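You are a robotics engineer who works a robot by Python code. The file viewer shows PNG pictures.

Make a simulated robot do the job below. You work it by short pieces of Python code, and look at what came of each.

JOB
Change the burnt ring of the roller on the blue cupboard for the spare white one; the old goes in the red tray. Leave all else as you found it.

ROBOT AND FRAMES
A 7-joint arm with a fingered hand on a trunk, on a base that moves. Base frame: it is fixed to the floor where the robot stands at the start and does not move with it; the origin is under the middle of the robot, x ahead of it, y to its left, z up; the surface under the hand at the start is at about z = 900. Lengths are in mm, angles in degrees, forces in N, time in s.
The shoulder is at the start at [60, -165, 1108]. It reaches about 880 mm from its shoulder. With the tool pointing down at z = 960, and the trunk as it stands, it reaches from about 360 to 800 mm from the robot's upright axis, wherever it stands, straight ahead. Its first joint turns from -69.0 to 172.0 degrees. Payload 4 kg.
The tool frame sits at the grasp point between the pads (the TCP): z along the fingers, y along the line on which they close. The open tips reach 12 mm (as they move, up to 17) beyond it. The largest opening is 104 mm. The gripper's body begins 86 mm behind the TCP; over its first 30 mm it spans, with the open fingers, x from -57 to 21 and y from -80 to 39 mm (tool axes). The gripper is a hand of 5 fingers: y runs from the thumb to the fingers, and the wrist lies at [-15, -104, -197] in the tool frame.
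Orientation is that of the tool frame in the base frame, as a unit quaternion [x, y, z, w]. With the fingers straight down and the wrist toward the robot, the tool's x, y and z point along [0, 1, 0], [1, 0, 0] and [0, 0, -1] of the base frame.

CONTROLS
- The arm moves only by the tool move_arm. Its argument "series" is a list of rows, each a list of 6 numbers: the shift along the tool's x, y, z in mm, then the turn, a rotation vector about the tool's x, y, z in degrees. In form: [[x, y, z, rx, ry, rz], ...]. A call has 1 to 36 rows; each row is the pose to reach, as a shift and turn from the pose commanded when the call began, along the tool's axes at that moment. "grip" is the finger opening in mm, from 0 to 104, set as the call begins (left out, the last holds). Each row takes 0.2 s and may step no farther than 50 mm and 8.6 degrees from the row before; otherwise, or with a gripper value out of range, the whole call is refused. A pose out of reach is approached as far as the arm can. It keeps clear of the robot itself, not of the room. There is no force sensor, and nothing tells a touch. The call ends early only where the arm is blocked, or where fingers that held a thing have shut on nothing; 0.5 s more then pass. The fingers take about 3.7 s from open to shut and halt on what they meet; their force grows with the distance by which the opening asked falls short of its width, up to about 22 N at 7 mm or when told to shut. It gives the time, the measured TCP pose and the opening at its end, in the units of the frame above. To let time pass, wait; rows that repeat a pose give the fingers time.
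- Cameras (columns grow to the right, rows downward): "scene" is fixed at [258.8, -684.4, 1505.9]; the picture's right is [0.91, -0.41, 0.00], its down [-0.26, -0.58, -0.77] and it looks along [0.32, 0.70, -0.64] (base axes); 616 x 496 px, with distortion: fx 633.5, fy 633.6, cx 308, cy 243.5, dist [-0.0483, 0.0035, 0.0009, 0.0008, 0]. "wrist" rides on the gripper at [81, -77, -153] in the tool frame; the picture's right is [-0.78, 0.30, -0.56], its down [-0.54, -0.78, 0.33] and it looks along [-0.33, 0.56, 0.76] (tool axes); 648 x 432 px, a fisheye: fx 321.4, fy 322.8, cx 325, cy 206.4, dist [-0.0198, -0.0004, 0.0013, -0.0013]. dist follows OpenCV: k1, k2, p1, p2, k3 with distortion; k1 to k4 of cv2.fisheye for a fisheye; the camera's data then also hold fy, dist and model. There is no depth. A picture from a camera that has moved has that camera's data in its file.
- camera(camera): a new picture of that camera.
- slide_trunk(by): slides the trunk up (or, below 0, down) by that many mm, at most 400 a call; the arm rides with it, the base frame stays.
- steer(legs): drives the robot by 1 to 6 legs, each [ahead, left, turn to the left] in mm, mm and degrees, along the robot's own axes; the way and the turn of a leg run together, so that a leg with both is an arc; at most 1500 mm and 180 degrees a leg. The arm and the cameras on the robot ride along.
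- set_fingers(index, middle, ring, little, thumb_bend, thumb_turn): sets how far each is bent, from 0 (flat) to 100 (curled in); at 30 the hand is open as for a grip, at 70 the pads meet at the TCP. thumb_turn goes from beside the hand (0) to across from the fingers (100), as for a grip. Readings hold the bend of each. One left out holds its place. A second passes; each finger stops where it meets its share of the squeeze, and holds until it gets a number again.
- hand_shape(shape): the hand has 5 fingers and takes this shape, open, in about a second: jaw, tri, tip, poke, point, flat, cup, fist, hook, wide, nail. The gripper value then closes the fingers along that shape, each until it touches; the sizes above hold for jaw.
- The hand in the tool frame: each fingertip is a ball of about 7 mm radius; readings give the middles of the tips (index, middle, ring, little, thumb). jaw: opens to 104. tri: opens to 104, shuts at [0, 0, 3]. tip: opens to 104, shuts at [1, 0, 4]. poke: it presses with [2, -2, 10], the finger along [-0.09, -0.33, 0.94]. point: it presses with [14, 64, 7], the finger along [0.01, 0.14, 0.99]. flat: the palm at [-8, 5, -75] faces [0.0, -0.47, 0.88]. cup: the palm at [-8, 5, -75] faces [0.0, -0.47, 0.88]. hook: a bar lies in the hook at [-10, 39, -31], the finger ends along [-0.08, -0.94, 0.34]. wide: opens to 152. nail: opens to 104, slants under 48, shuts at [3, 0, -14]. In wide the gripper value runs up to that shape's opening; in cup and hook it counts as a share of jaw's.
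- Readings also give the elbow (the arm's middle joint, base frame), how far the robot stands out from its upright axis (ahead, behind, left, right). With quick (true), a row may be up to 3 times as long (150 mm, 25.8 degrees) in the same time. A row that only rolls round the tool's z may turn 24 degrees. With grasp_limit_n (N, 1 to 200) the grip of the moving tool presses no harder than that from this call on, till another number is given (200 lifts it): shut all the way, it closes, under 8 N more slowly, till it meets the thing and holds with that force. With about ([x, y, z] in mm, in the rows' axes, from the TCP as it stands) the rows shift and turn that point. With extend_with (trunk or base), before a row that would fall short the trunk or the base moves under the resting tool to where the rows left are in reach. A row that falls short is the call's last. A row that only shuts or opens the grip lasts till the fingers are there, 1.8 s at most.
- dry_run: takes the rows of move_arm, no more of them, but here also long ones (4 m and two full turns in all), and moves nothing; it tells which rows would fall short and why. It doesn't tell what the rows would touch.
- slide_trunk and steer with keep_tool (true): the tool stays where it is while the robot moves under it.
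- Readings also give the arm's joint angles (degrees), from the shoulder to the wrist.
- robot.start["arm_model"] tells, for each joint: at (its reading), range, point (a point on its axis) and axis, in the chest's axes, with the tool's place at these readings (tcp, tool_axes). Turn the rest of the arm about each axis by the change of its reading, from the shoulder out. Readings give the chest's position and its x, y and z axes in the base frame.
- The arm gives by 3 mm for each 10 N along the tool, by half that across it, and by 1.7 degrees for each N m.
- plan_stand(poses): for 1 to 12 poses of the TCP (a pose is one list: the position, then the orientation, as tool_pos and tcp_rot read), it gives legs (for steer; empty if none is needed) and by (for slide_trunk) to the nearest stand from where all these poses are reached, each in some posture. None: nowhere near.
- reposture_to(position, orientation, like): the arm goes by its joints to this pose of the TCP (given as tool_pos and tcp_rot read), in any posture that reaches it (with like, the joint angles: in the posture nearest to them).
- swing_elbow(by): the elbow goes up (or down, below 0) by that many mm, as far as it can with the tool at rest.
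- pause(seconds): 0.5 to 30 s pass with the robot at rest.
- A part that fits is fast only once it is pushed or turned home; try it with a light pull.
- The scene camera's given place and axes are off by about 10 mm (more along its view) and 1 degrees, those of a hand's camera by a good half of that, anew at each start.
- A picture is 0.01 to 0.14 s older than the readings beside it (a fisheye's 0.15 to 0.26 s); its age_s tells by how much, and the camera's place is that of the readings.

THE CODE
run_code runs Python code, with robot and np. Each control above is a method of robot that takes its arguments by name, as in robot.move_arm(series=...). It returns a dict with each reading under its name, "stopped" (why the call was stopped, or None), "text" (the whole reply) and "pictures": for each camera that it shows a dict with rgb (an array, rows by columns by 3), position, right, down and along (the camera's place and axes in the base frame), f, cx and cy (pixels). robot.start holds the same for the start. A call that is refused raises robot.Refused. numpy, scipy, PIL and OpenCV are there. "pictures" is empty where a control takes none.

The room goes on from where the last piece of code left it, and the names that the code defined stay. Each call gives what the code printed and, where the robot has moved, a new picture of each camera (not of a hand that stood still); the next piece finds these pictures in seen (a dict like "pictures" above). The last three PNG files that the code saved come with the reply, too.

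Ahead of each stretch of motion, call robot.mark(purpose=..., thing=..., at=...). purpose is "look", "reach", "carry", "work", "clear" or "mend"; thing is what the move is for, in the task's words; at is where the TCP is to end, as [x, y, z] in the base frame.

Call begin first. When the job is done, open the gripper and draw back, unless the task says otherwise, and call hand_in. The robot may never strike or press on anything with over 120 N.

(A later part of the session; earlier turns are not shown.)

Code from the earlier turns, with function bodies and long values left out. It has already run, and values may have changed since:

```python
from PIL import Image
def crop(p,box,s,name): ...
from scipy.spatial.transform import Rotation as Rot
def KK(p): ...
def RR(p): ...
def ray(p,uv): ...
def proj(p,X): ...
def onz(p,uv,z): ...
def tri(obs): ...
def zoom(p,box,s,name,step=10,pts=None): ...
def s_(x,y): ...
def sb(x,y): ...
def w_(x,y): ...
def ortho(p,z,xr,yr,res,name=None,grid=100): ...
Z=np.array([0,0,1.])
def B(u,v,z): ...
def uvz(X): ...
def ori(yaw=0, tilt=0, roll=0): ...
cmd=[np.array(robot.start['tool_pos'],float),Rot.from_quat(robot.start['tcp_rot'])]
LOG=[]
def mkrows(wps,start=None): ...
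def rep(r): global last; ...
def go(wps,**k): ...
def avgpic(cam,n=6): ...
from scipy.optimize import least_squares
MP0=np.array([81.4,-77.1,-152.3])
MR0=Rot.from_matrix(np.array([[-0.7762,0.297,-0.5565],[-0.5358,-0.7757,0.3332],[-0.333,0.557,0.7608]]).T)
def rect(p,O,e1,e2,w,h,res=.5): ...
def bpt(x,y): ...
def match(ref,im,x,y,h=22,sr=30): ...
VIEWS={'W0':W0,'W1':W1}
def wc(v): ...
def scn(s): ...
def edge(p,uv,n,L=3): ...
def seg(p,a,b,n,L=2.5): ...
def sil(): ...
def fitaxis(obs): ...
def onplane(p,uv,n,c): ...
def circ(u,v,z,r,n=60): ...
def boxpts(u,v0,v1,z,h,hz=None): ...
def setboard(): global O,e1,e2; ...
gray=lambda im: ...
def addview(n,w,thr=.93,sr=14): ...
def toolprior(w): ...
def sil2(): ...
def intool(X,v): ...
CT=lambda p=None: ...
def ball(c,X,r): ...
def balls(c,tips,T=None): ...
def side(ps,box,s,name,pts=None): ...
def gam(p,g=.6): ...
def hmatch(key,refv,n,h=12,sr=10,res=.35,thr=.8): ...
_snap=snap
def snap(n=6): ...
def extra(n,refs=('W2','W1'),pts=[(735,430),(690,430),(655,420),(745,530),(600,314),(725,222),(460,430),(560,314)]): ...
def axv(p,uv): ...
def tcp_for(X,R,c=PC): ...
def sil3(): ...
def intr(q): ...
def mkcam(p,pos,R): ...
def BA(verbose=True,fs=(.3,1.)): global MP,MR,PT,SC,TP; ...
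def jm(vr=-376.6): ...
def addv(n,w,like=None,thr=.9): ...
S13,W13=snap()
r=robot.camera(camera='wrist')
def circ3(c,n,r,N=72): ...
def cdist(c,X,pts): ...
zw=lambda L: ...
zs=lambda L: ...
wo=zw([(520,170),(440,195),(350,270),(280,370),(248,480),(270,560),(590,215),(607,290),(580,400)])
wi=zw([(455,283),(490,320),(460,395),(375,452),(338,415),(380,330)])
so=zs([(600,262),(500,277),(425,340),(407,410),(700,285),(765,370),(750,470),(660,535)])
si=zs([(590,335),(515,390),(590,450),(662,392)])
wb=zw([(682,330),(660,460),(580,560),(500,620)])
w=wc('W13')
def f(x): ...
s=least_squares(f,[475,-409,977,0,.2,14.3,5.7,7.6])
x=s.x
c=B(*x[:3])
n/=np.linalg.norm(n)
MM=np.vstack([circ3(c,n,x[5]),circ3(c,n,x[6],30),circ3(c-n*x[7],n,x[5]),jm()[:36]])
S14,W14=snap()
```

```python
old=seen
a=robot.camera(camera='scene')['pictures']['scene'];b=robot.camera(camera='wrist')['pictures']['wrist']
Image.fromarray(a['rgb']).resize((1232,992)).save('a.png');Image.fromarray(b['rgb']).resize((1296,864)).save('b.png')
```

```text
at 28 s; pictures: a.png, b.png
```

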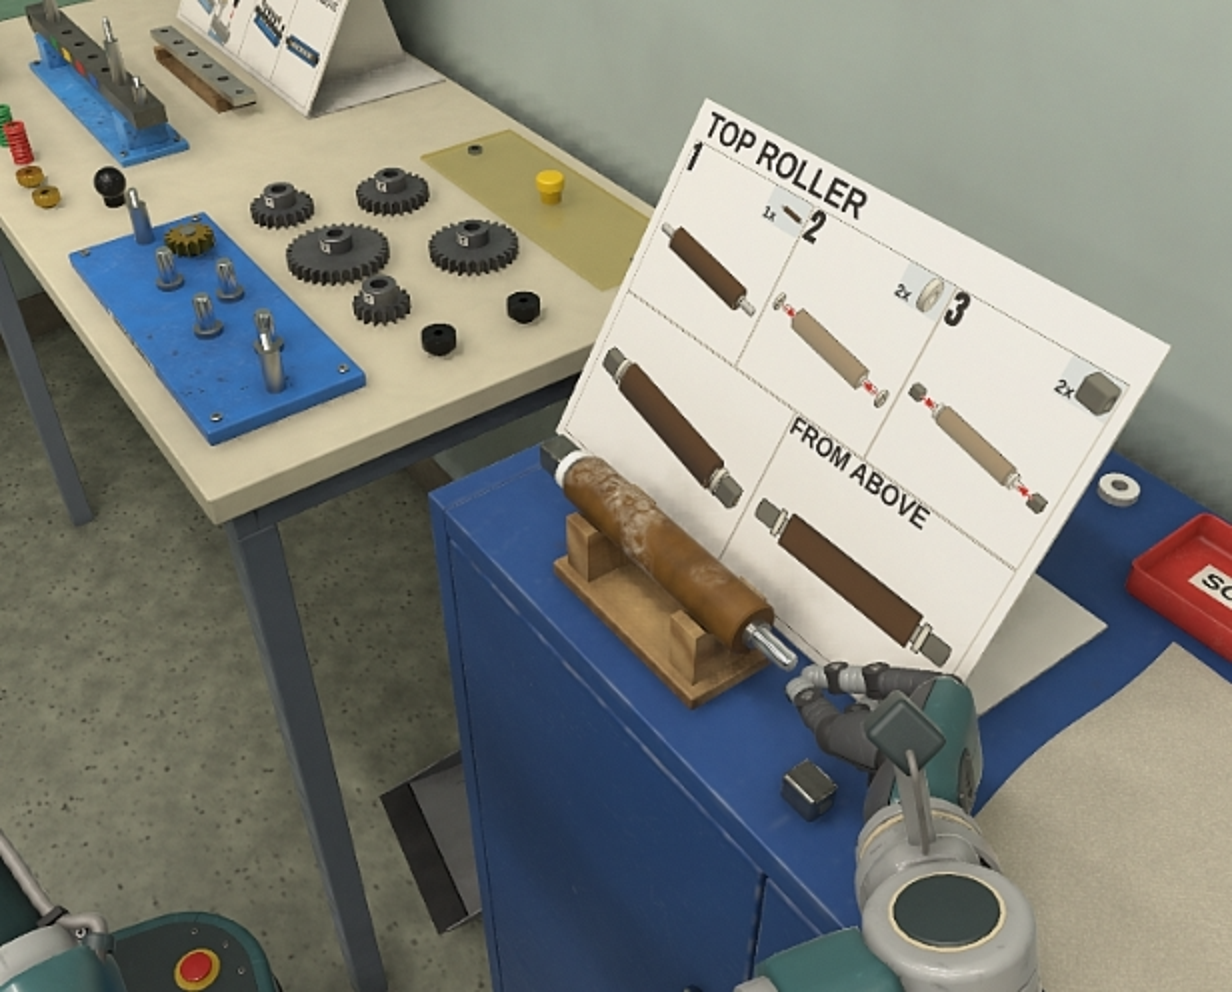

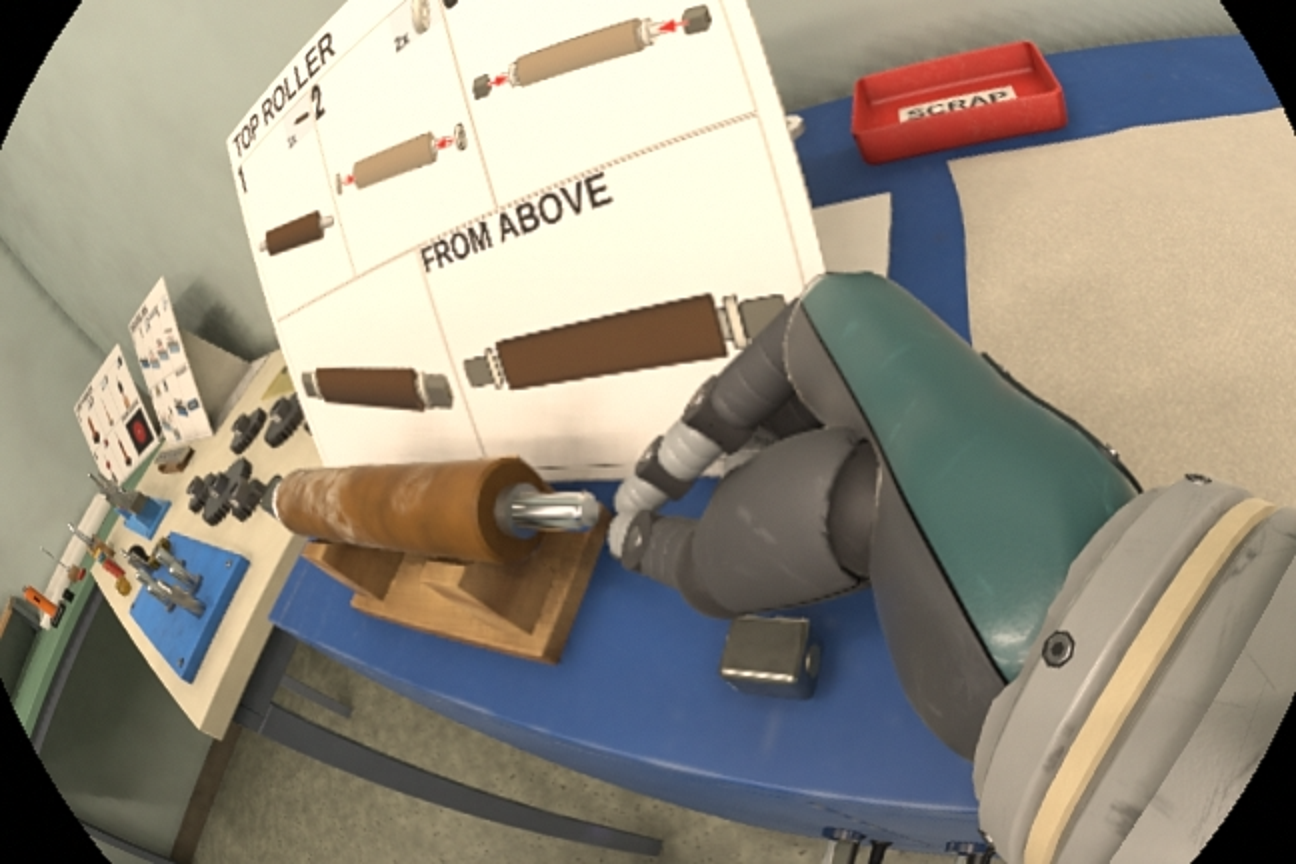

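```python
fr=[]
robot.mark(purpose='mend',thing='burnt ring',at=last['tool_pos'])
for i in range(3):
    r=robot.pause(seconds=1)
    fr.append(np.hstack([robot.camera(camera='scene')['pictures']['scene']['rgb'][64:],robot.camera(camera='wrist')['pictures']['wrist']['rgb']]))
cmd[0]=np.array(r['tool_pos'])-B(1,1,.6)
rep(r)
Image.fromarray(np.vstack(fr)).save('a.png')
addv('W14',W14,'W9')
print(uvz(tri([(SC,(342,362)),(wc('W14'),(287,341))])[0]))
side([gam(old['scene'])],(310,330,380,400),10,'b.png')
```

```text
t 30.9 stopped None uvz [ 478.  -418.   950.4] err [1.  1.  0.6] rot err [0.18, 0.26, 0.34] gap 0.5
 q [42.3, 64.4, -33.9, 71.2, 137.0, -70.2, -2.7] elbow [  71.4 -494.4 1000.3] chest z 1107.6
 tips [[2.7, 4.5, 4.2], [-9.6, -4.1, -52.7], [-24.5, -5.6, -61.0], [-37.3, -7.2, -67.1], [-0.4, -6.8, 1.8]] [70.0, 97.0, 99.0, 100.0, 69.0, 100.0]
W14 28 rms px 0.11 true [ 476.2 -418.6  951.6] true-cmd [-0.5  0.5  2. ] [0.  0.1 0.2]
[ 436.1 -357.7  884.7]
at 31 s; pictures: scene, wrist, a.png, b.png
```

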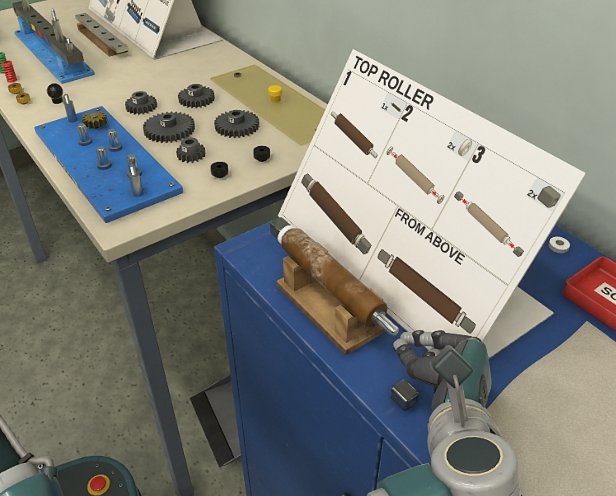

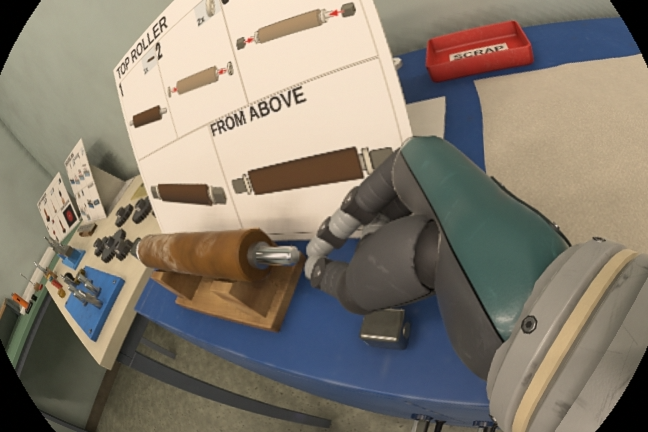

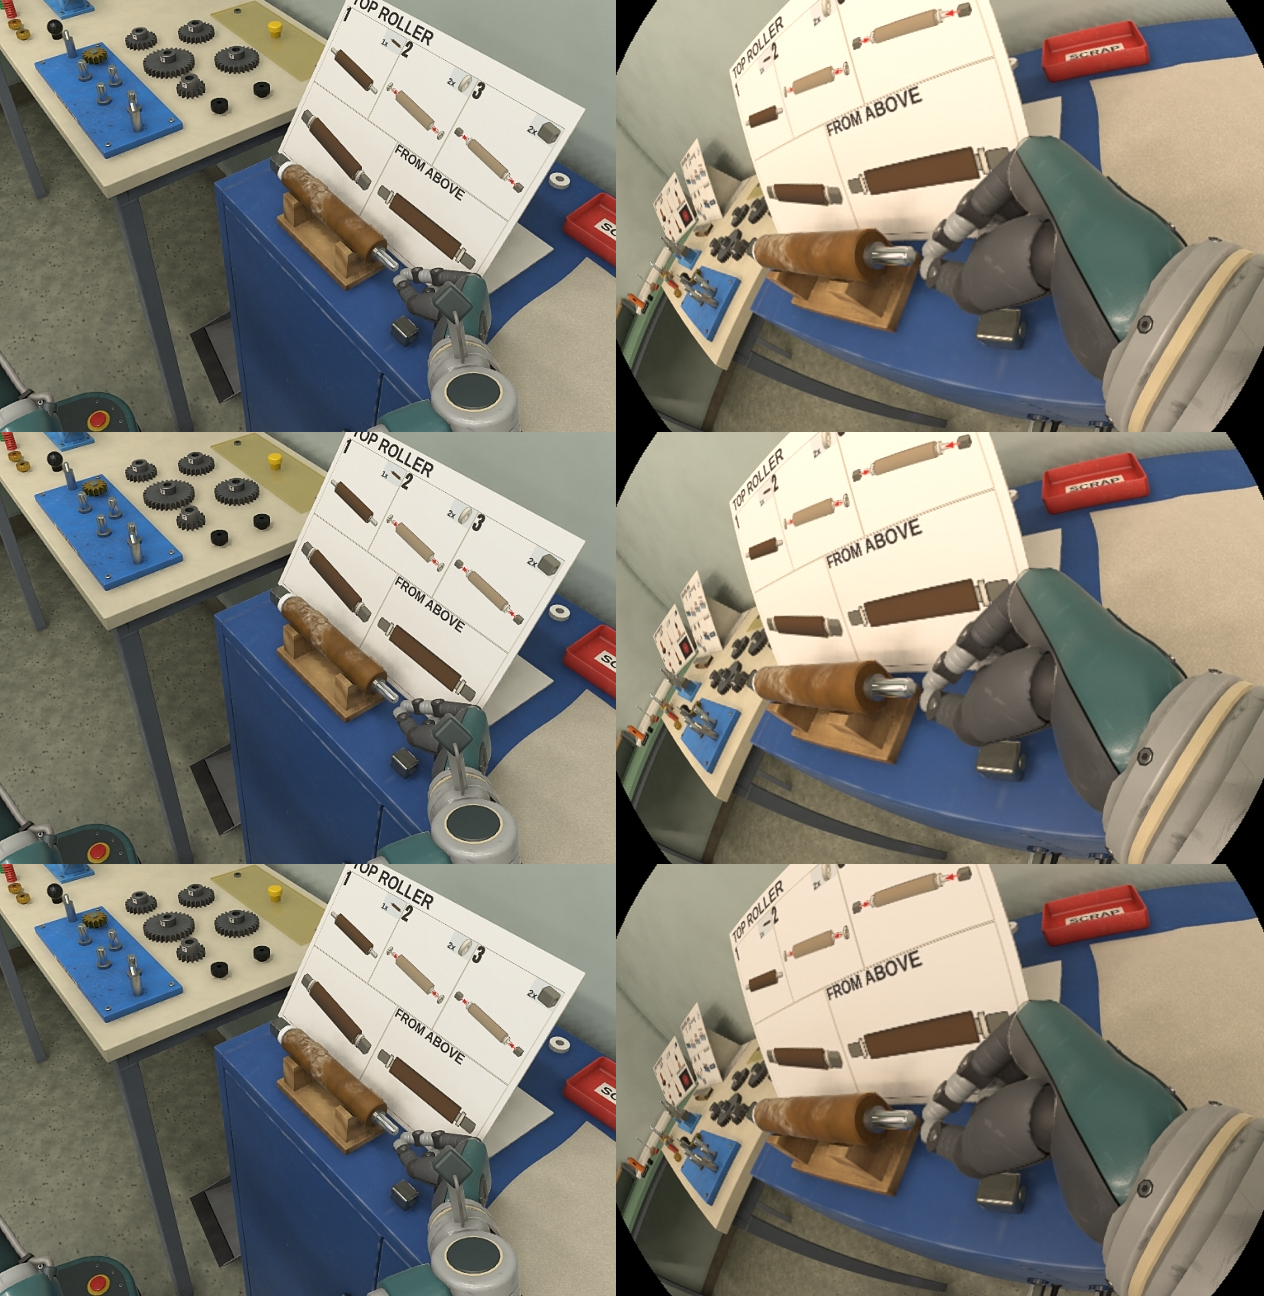

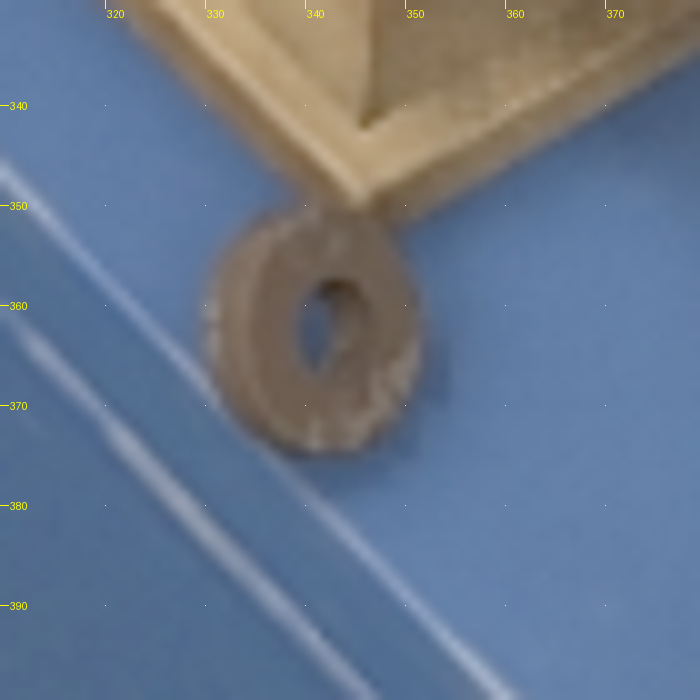

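```python
path=[(B(455,-445,985),ori(0,55),15),(B(350,-465,985),ori(0,25,8),25),(B(285,-470,935),ori(0,0,25),25)]
print(robot.dry_run(series=mkrows(path)[0])['text'])
robot.mark(purpose='mend',thing='burnt ring',at=path[-1][0].tolist())
go(path,grip=45)
def snap(n=6,wait=True):
    global last
    if wait: last=robot.pause(seconds=.5)
    return _snap(n)
S15,W15=snap()
Image.fromarray(gam(W15,.75)['rgb']).resize((1620,1080),Image.BICUBIC).save('a.png')
```

```text
every row is in reach
fingertips at the last pose, as now bent (base frame): [[383.0, -393.0, 931.0], [401.0, -401.0, 987.0], [407.0, -416.0, 995.0], [411.0, -428.0, 1001.0], [374.0, -399.0, 938.0]]
t 34.1 stopped None uvz [ 282.8 -470.4  939.9] err [-2.2 -0.4  4.9] rot err [-0.03, 0.07, 0.38] gap 46.0
 q [42.0, 93.3, -33.9, 112.8, 93.5, -84.9, 8.1] elbow [ -42.5 -503.4 1125.1] chest z 1108.2
 tips [[0.6, 29.9, 3.6], [-8.8, -3.9, -47.0], [-25.4, -6.8, -55.8], [-36.8, -8.2, -62.2], [-0.2, -30.3, 3.1]] [52.0, 93.0, 95.0, 96.0, 52.0, 100.0]
at 35 s; pictures: scene, wrist, a.png
```

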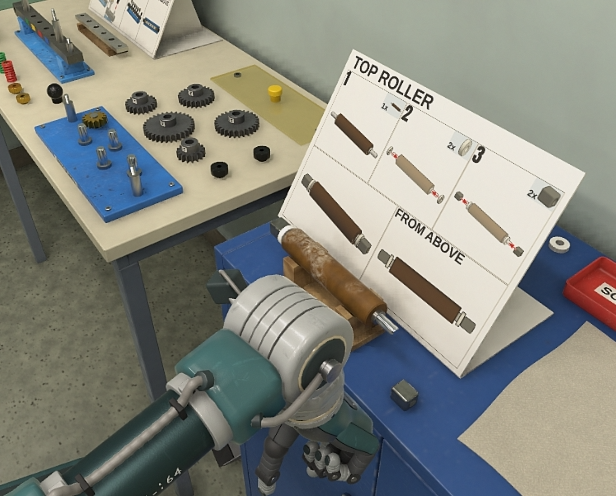

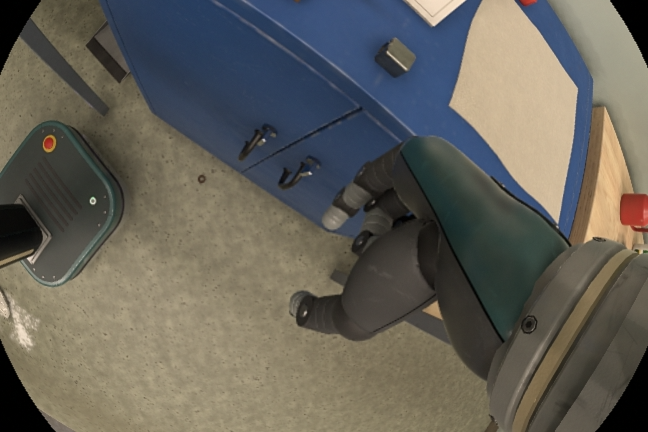

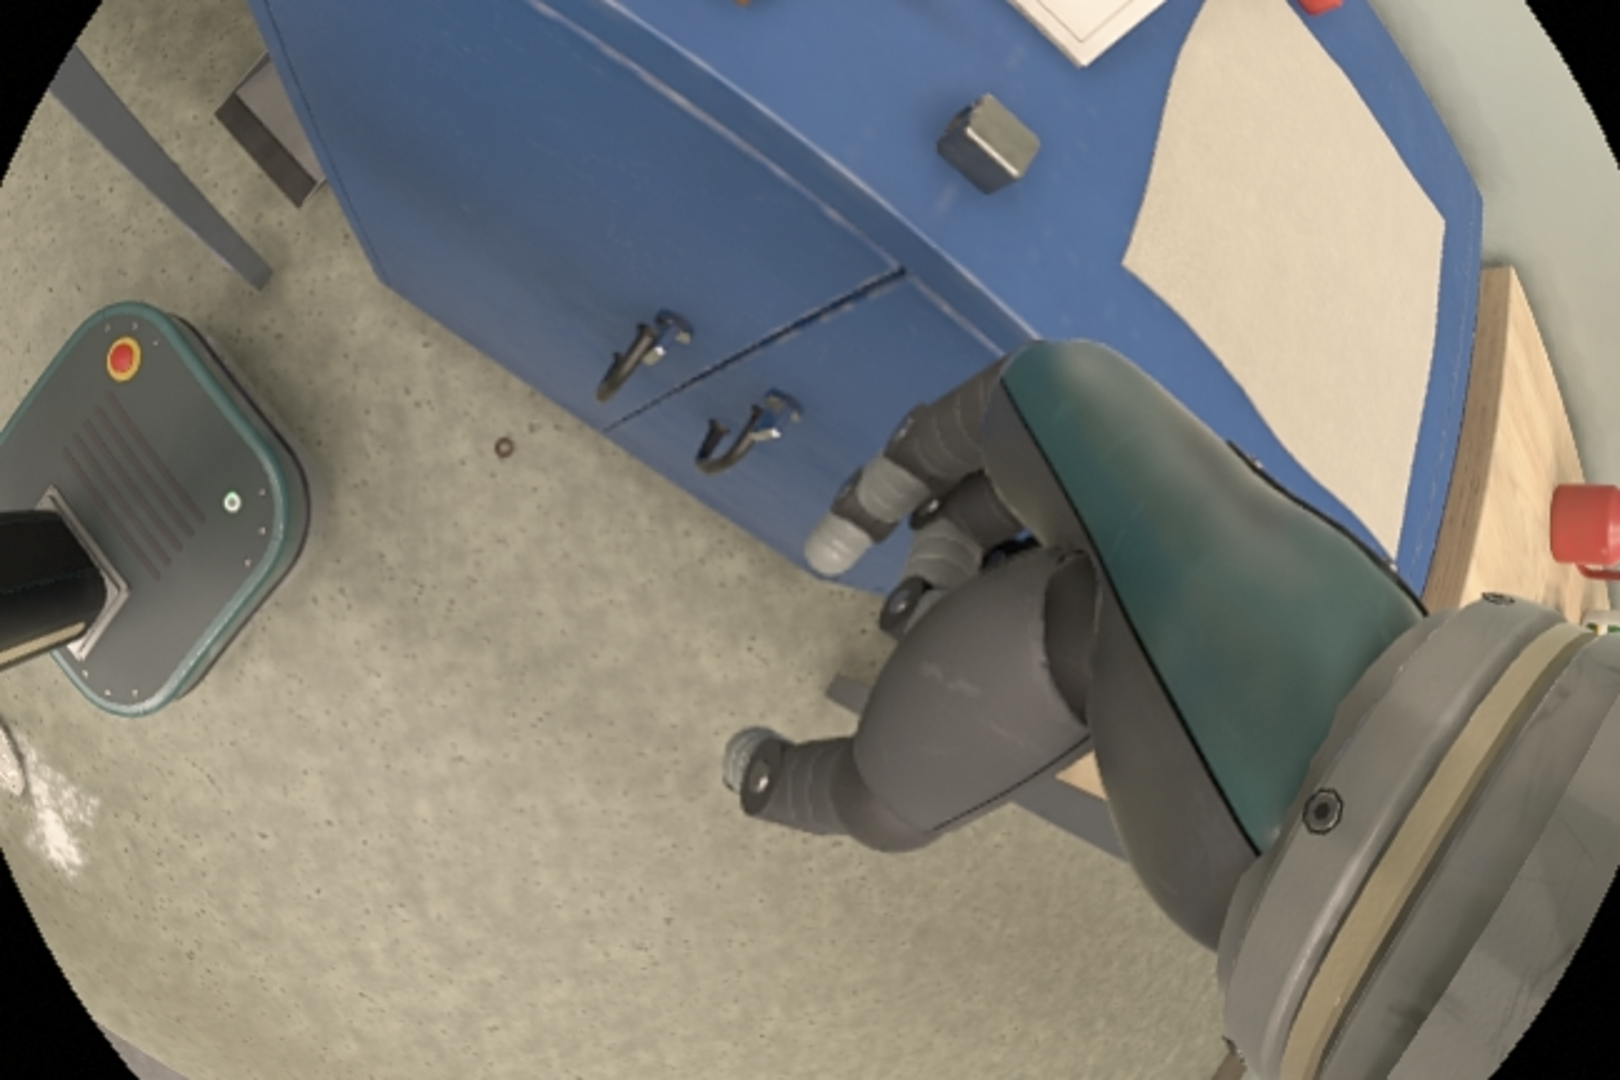

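```python
rep(last)
def rawview(n,w):
    VIEWS[n]=w;Rc=Rot.from_matrix(RR(w))*MR0.inv();pc=w['position']-Rc.apply(MP0)
    TP[n]=(.55*w['tp']+.45*pc,Rot.concatenate([w['tr'],Rc]).mean());return wc(n)
w=rawview('W15',W15)
FR=onz(w,(201.3,178.6),6);print('ring',uvz(FR))
for n,uv in dict(cupL=(153,112),cupM=(241.5,172),cupR=(340,235),shelf=(331,277),shelf2=(335,269),legT=(105,115),baseR=(120,210)).items(): print(n,uvz(onz(w,uv,0)))
for n,uv in dict(backR=(592,80),right=(570,240),clothc=(449,105),clothbr=(577,88),frontedge=(380,102)).items(): print(n,uvz(onz(w,uv,901)))
print('handle',uvz(tri([(w,(282,186)),(wc('W6'),(207,361))])[0]),uvz(tri([(w,(305,173)),(wc('W6'),(233,359))])[0]))
Rf=ori(0,0)
print(robot.plan_stand(poses=[[*map(float,FR+Z*4),*map(float,Rf.as_quat())],[*map(float,FR+Z*200),*map(float,Rf.as_quat())]])['text'])
AM=robot.start['arm_model'];Q0=np.array(AM['at']);JP=np.array(AM['point']);JA=np.array(AM['axis']);JA/=np.linalg.norm(JA,axis=1)[:,None];JR=np.array(AM['range'])
def fk(q):
    R=np.eye(3);t=np.zeros(3);pts=[]
    for i in range(7):
        pts.append(R@JP[i]+t);Ri=Rot.from_rotvec(JA[i]*np.radians(q[i]-Q0[i])).as_matrix();t=t+R@(JP[i]-Ri@JP[i]);R=R@Ri
    return R@np.array(AM['tcp'])+t,R@np.array(AM['tool_axes']).T,np.array(pts)
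def chest(r): return np.array(r['chest position']),np.array(r['chest axes']).T
def ik(p,R,q0,ch,wq=.02):
    def f(q):
        a,b,_=fk(q);return np.r_[ch[1]@a+ch[0]-p,5*(Rot.from_matrix(ch[1]@b)*R.inv()).as_rotvec(degrees=True),wq*(q-q0)]
    s=least_squares(f,np.clip(q0,JR[:,0]+.1,JR[:,1]-.1),bounds=(JR[:,0],JR[:,1]));return s.x,np.linalg.norm(s.fun[:6]),fk(s.x)[2]@ch[1].T+ch[0]
ch=chest(last);q=np.array(last['joint angles']);print(ch[1]@fk(q)[0]+ch[0],last['tool_pos'])
ch2=(ch[0]-Z*590,ch[1])
for p,R in [(B(285,-470,345),ori(0,0,25)),(FR+Z*150,Rf),(FR+Z*4,Rf)]:
    q,e,pts=ik(p,R,q,ch2);print(q,round(e,1),'elbow',uvz(pts[3]),'wrist',uvz(pts[5]))
```

```text
t 34.6 stopped None uvz [ 283.2 -470.5  940.4] err [-1.8 -0.5  5.4] rot err [0.05, 0.16, 0.29] gap 46.0
 q [42.0, 93.2, -33.8, 112.7, 93.5, -85.0, 8.1] elbow [ -42.1 -508.6 1125.6] chest z 1108.2
 tips [[0.6, 29.9, 3.6], [-8.8, -3.9, -47.0], [-25.4, -6.8, -55.8], [-36.8, -8.2, -62.2], [-0.2, -30.3, 3.1]] [52.0, 93.0, 95.0, 96.0, 52.0, 100.0]
ring [ 328.6 -362.     6. ]
cupL [421.  -81.7  -0. ]
cupM [ 425.4 -467.     0. ]
cupR [ 436.3 -908.2    0. ]
shelf [ 280.2 -965.9    0. ]
shelf2 [ 314.8 -963.3    0. ]
legT [315.6  67.9   0. ]
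baseR [  82.6 -173.1    0. ]
backR [ 851.6 -827.   901. ]
right [ 493.7 -842.7  901. ]
clothc [ 463.8 -523.4  901. ]
clothbr [ 749.2 -760.3  901. ]
frontedge [ 412.2 -463.8  901. ]
handle [ 371.8 -506.   548.1] [ 386.9 -502.3  671.1]
legs: []
by: -500.0
[ 376.3 -395.8  941. ] [379.0, -397.4, 940.4]
[ 41.6  92.4 -34.1 112.   92.8 -84.5   8.1] 0.0 elbow [ -43.7 -510.4  530.7] wrist [ 273.7 -485.   567.9]
[ 17.   87.2 -50.2 127.1  35.3 -37.4  51.3] 0.0 elbow [ -32.5 -511.5  490.5] wrist [ 224.2 -377.   353.2]
[  7.   69.1 -52.2 107.6  16.6 -29.5  53.6] 0.0 elbow [ -19.6 -486.8  384.2] wrist [ 224.1 -377.   207.2]
at 35 s; pictures: scene, wrist
```

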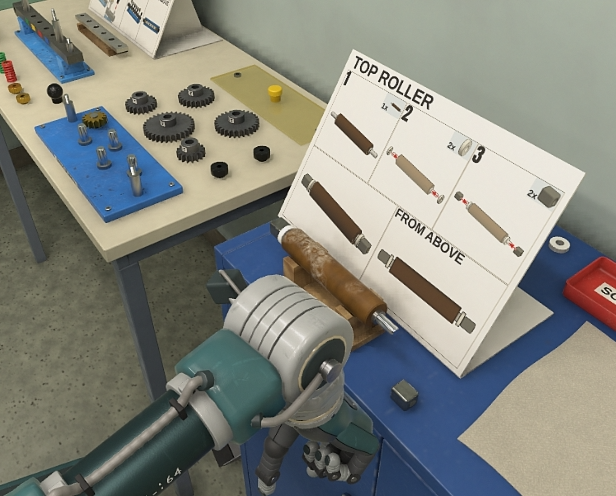

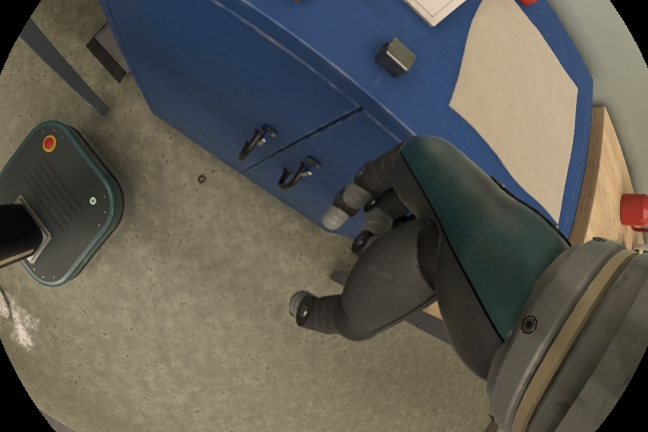

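```python
robot.mark(purpose='mend',thing='burnt ring',at=(FR+Z*6).tolist())
path=[(B(265,-385,790),ori(0,0),30)]
print(robot.dry_run(series=mkrows(path)[0])['text'])
go(path)
def trunk(by,**k):
    r=robot.slide_trunk(by=by,**k)
    if not k.get('keep_tool'): cmd[0]=cmd[0]+Z*by
    rep(r);return r
rep(robot.hand_shape(shape='tri'))
if not last['stopped']: trunk(-400)
if not last['stopped']: trunk(-160)
S16,W16=snap(wait=False)
w=rawview('W16',W16);print(proj(w,FR))
```

```text
every row is in reach
fingertips at the last pose, as now bent (base frame): [[371.0, -311.0, 788.0], [340.0, -328.0, 839.0], [341.0, -344.0, 848.0], [343.0, -356.0, 854.0], [312.0, -325.0, 789.0]]
t 36.8 stopped None uvz [ 266.3 -384.8  792.6] err [1.3 0.2 2.6] rot err [-0.04, 0.41, 0.31] gap 46.0
 q [39.9, 105.3, -74.8, 135.6, 41.2, -27.8, 48.3] elbow [ -92.6 -488.6 1165.9] chest z 1106.7
 tips [[0.6, 29.9, 3.6], [-8.8, -3.9, -47.0], [-25.4, -6.8, -55.8], [-36.8, -8.2, -62.2], [-0.2, -30.3, 3.1]] [52.0, 93.0, 95.0, 96.0, 52.0, 100.0]
t 37.7 stopped None uvz [ 266.2 -384.5  792.7] err [1.2 0.5 2.7] rot err [-0.04, 0.41, 0.31] gap 95.7
 q [39.9, 105.3, -74.8, 135.6, 41.3, -27.8, 48.3] elbow [ -92.6 -488.6 1165.9] chest z 1106.7
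 tips [[7.6, 58.5, 3.2], [-8.9, 51.8, 4.5], [-25.4, -6.8, -55.8], [-36.8, -8.2, -62.2], [0.2, -58.9, 2.0]] [30.0, 35.0, 95.0, 96.0, 33.0, 97.0]
t 42.8 stopped None uvz [ 263.9 -384.8  392.4] err [-1.1  0.2  2.4] rot err [-0.04, 0.41, 0.31] gap 102.7
 q [40.1, 105.5, -75.1, 135.5, 41.5, -27.5, 47.9] elbow [ -90.6 -492.1  764.7] chest z 707.0
 tips [[8.6, 56.4, 2.8], [-9.5, 59.4, 4.4], [-25.4, -6.8, -55.8], [-36.8, -8.2, -62.2], [0.2, -58.9, 2.0]] [31.0, 30.0, 95.0, 96.0, 33.0, 97.0]
t 45.2 stopped None uvz [ 265.6 -383.3  232. ] err [0.6 1.7 2. ] rot err [-0.04, 0.41, 0.31] gap 102.7
 q [40.1, 105.7, -74.8, 135.6, 42.1, -27.6, 47.5] elbow [ -92.  -495.   606.9] chest z 546.7
 tips [[8.6, 56.4, 2.8], [-9.5, 59.4, 4.4], [-25.4, -6.8, -55.8], [-36.8, -8.2, -62.2], [0.2, -58.9, 2.0]] [31.0, 30.0, 95.0, 96.0, 33.0, 97.0]
[[225.8 240.3]]
at 45 s; pictures: scene, wrist
```

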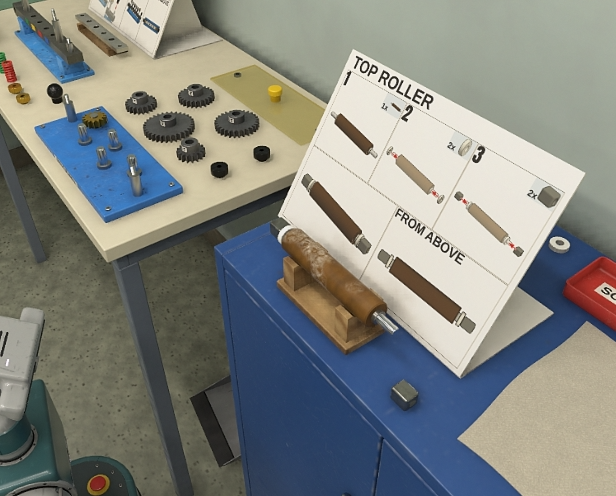

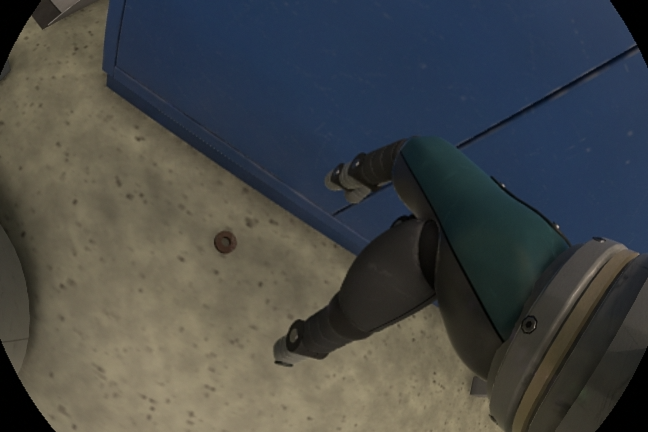

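```python
RO,RIN,RT=14.3,5.8,7.6
FR=onz(w,(225.5,241.3),4);print(uvz(FR))
cmd[0]=cmd[0]+Z*2
path=[(FR+B(-8,-3,75),ori(),22),(FR+B(-1.5,0,32),ori(),12)]
print(robot.dry_run(series=mkrows(path)[0])['text'])
go(path,grip=44)
S17,W17=snap()
w=rawview('W17',W17)
def ringpts(c,n): n=np.array(n,float)/np.linalg.norm(n);return np.vstack([circ3(c+n*RT/2,n,RO,48),circ3(c+n*RT/2,n,RIN,20),circ3(c-n*RT/2,n,RO,48)])
side([gam(W17)],(240,180,380,330),7,'b.png',[proj(w,ringpts(FR,Z))])
```

```text
[ 328.  -362.6    4. ]
every row is in reach
fingertips at the last pose, as now bent (base frame): [[449.0, -260.0, 33.0], [455.0, -277.0, 32.0], [395.0, -307.0, 92.0], [397.0, -319.0, 98.0], [338.0, -294.0, 35.0]]
t 48.7 stopped None uvz [ 325.1 -361.6   35.3] err [-1.4  1.  -0.7] rot err [-0.04, 0.41, 0.31] gap 43.7
 q [32.9, 72.7, -84.7, 107.4, 4.9, -27.3, 73.8] elbow [  17.  -500.8  449.2] chest z 548.4
 tips [[8.7, 29.2, 3.4], [-9.0, 28.8, 4.6], [-25.2, -6.5, -55.1], [-36.0, -7.8, -61.9], [-0.2, -29.5, 3.1]] [53.0, 53.0, 95.0, 96.0, 53.0, 100.0]
at 49 s; pictures: scene, wrist, b.png
```

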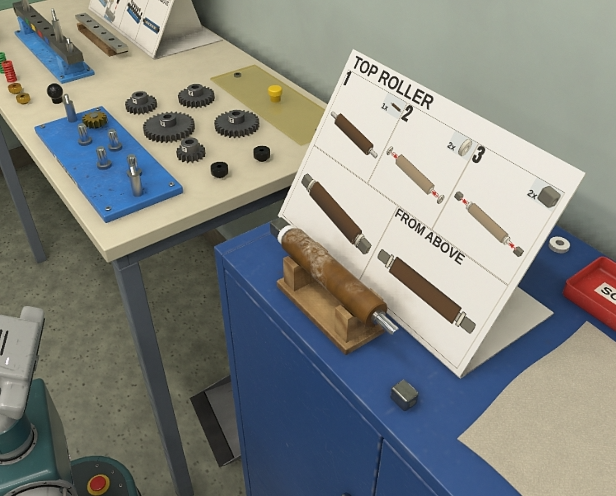

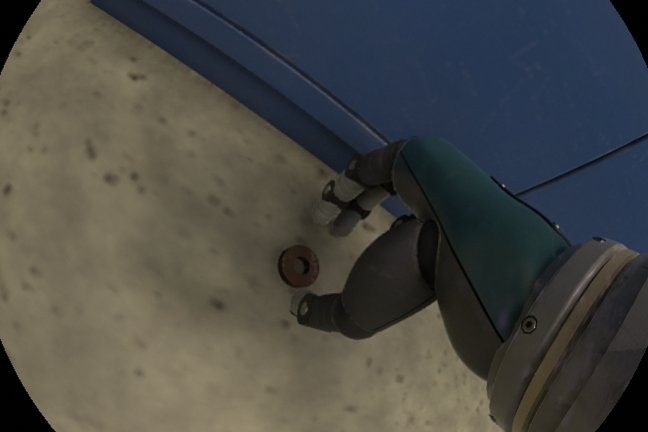

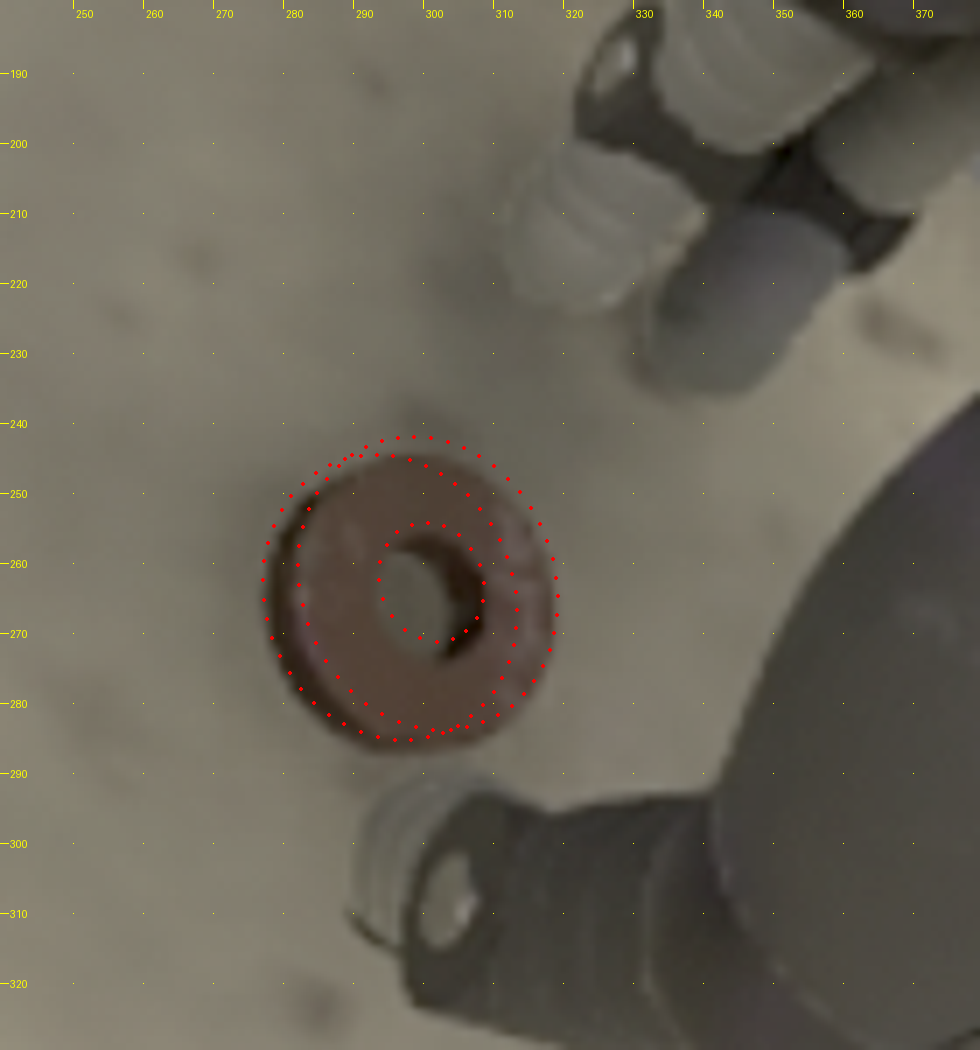

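```python
X=onz(w,proj(w,FR)[0]+[-.3,2.4],4);t=intool(X,'W17');print('ring in tool',t)
GC=np.array([-.3,.8,0])
tgt=cmd[0]+cmd[1].apply([t[0]-GC[0],t[1]-GC[1],0]);tgt[2]=11.2
go([(tgt+Z*7,ori(),9),(tgt,ori(),3.5)])
S18,W18=snap()
w=rawview('W18',W18);print(uvz(TP['W18'][0]))
side([gam(W18)],(260,190,380,330),7,'b.png',[np.vstack([proj(w,ringpts(X,Z)),balls(CT(),W18['tips'])])])
```

```text
ring in tool [-1.5  1.3 31.9]
t 50.2 stopped None uvz [ 326.4 -362.4   11.8] err [-0.6  1.4  0.6] rot err [-0.04, 0.41, 0.31] gap 43.8
 q [30.2, 69.9, -83.5, 103.1, 1.4, -25.6, 76.0] elbow [  21.8 -496.4  431.7] chest z 548.5
 tips [[8.7, 29.2, 3.4], [-9.0, 28.8, 4.6], [-25.2, -6.5, -55.1], [-36.0, -7.8, -61.9], [-0.2, -29.5, 3.1]] [54.0, 53.0, 95.0, 96.0, 53.0, 100.0]
[ 325.7 -361.8   11.8]
at 51 s; pictures: scene, wrist, b.png
```

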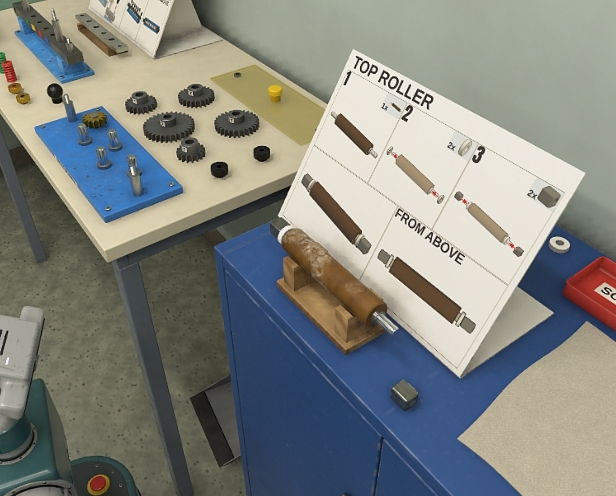

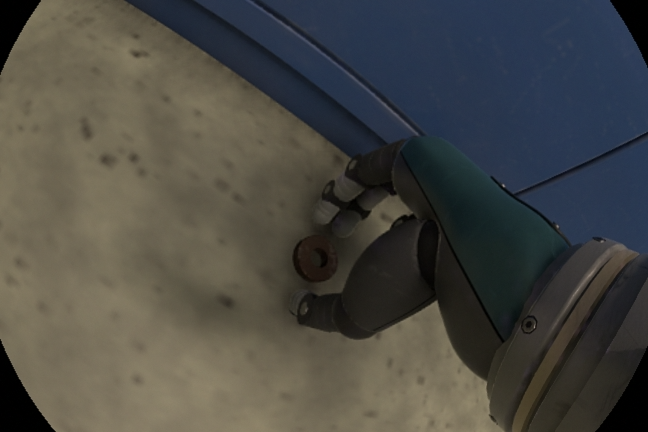

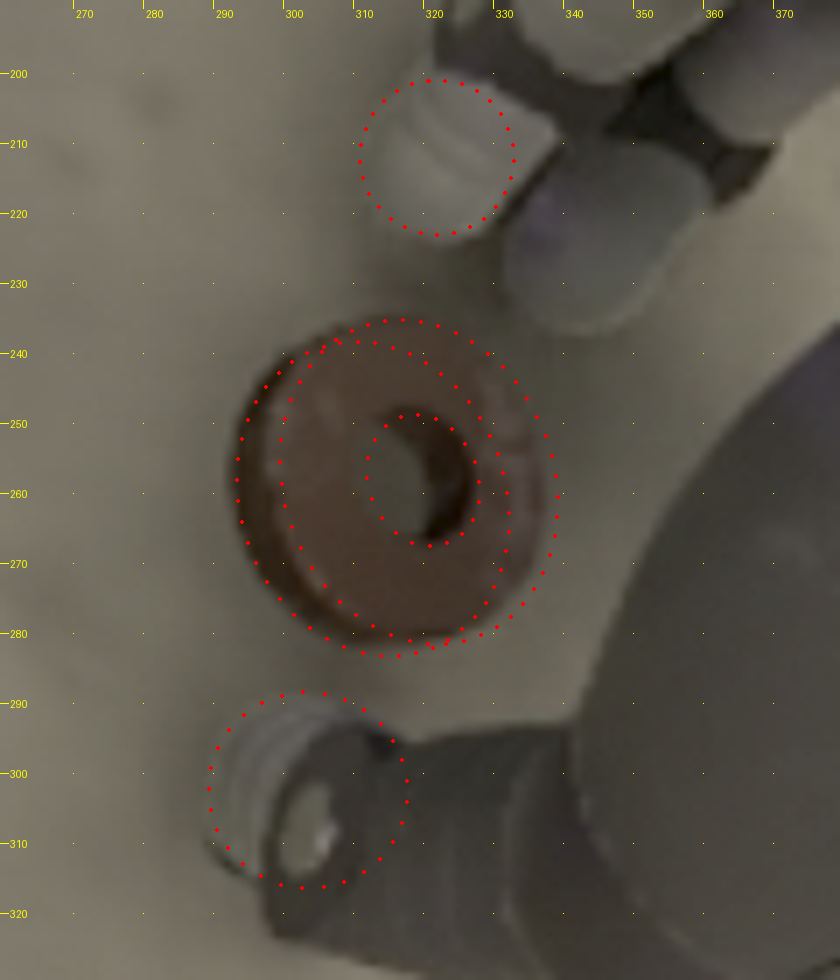

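```python
go([(tgt-Z*1.5,ori())])
S19,W19=snap()
go([(cmd[0],ori())],grip=0,grasp_limit_n=5)
S20,W20=snap();rep(last)
go([(cmd[0]+Z*16,ori(),8)])
S21,W21=snap();rep(last)
robot.pause(seconds=1.5)
S22,W22=snap();rep(last)
side([gam(W19),gam(W20)],(275,205,365,315),8,'a.png');side([gam(W21),gam(W22)],(275,205,365,315),8,'b.png')
```

```text
t 51.1 stopped None uvz [ 326.7 -362.2   11.5] err [-0.3  1.6  1.8] rot err [0.04, 0.32, 0.31] gap 43.8
 q [30.0, 69.8, -83.4, 103.0, 1.2, -25.6, 76.2] elbow [  25.1 -493.8  432.7] chest z 548.5
 tips [[9.2, 27.7, 3.5], [-9.0, 28.8, 4.6], [-25.2, -6.5, -55.1], [-36.0, -7.8, -61.9], [-0.2, -29.5, 3.1]] [54.0, 54.0, 95.0, 96.0, 53.0, 100.0]
t 53.3 stopped None uvz [ 325.9 -362.1   12.9] err [-1.1  1.7  3.2] rot err [0.11, 0.23, 0.31] gap 21.8
 q [30.0, 69.9, -83.4, 103.0, 1.3, -25.3, 76.2] elbow [  25.1 -493.8  432.7] chest z 548.4
 tips [[9.4, 15.6, 4.2], [-8.9, 17.2, 4.0], [-24.3, -6.9, -59.0], [-35.9, -7.6, -64.6], [-0.2, -20.6, 2.7]] [64.0, 63.0, 97.0, 98.0, 60.0, 100.0]
t 53.8 stopped None uvz [ 325.9 -362.1   12.9] err [-1.1  1.7  3.2] rot err [0.11, 0.23, 0.31] gap 21.9
 q [30.0, 69.9, -83.4, 103.0, 1.3, -25.4, 76.2] elbow [  25.1 -493.8  432.7] chest z 548.4
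 tips [[9.4, 15.6, 4.2], [-8.9, 17.2, 4.0], [-24.8, -6.5, -61.7], [-37.0, -7.3, -67.8], [-0.2, -20.6, 2.7]] [64.0, 63.0, 100.0, 100.0, 60.0, 100.0]
t 54.6 stopped None uvz [ 326.6 -361.6   25.3] err [-0.4  2.2 -0.4] rot err [0.11, 0.23, 0.31] gap 21.8
 q [31.1, 71.5, -83.6, 105.6, 3.2, -26.4, 74.8] elbow [  18.6 -499.7  438.3] chest z 548.4
 tips [[9.6, 15.3, 3.8], [-8.9, 17.2, 4.0], [-24.5, -5.5, -64.0], [-36.0, -6.0, -68.5], [-0.2, -20.6, 2.7]] [64.0, 62.0, 100.0, 100.0, 60.0, 100.0]
t 55.1 stopped None uvz [ 326.5 -361.6   25.6] err [-0.5  2.2 -0.1] rot err [0.11, 0.23, 0.31] gap 21.8
 q [31.2, 71.6, -83.6, 105.7, 3.3, -26.4, 74.7] elbow [  21.6 -496.8  444.7] chest z 548.4
 tips [[9.6, 15.3, 3.8], [-8.9, 17.2, 4.0], [-24.5, -5.5, -64.0], [-36.0, -6.0, -68.5], [-0.2, -20.6, 2.7]] [64.0, 62.0, 100.0, 100.0, 60.0, 100.0]
t 57.1 stopped None uvz [ 326.5 -361.6   25.6] err [-0.5  2.2 -0.1] rot err [0.11, 0.23, 0.31] gap 21.6
 q [31.2, 71.6, -83.6, 105.6, 3.3, -26.4, 74.7] elbow [  21.6 -496.8  444.7] chest z 548.4
 tips [[8.9, 14.7, 4.6], [-8.9, 17.2, 4.0], [-24.5, -4.8, -64.2], [-36.0, -6.0, -68.5], [0.9, -21.1, 2.9]] [64.0, 62.0, 100.0, 100.0, 60.0, 100.0]
at 57 s; pictures: scene, wrist, a.png, b.png
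```

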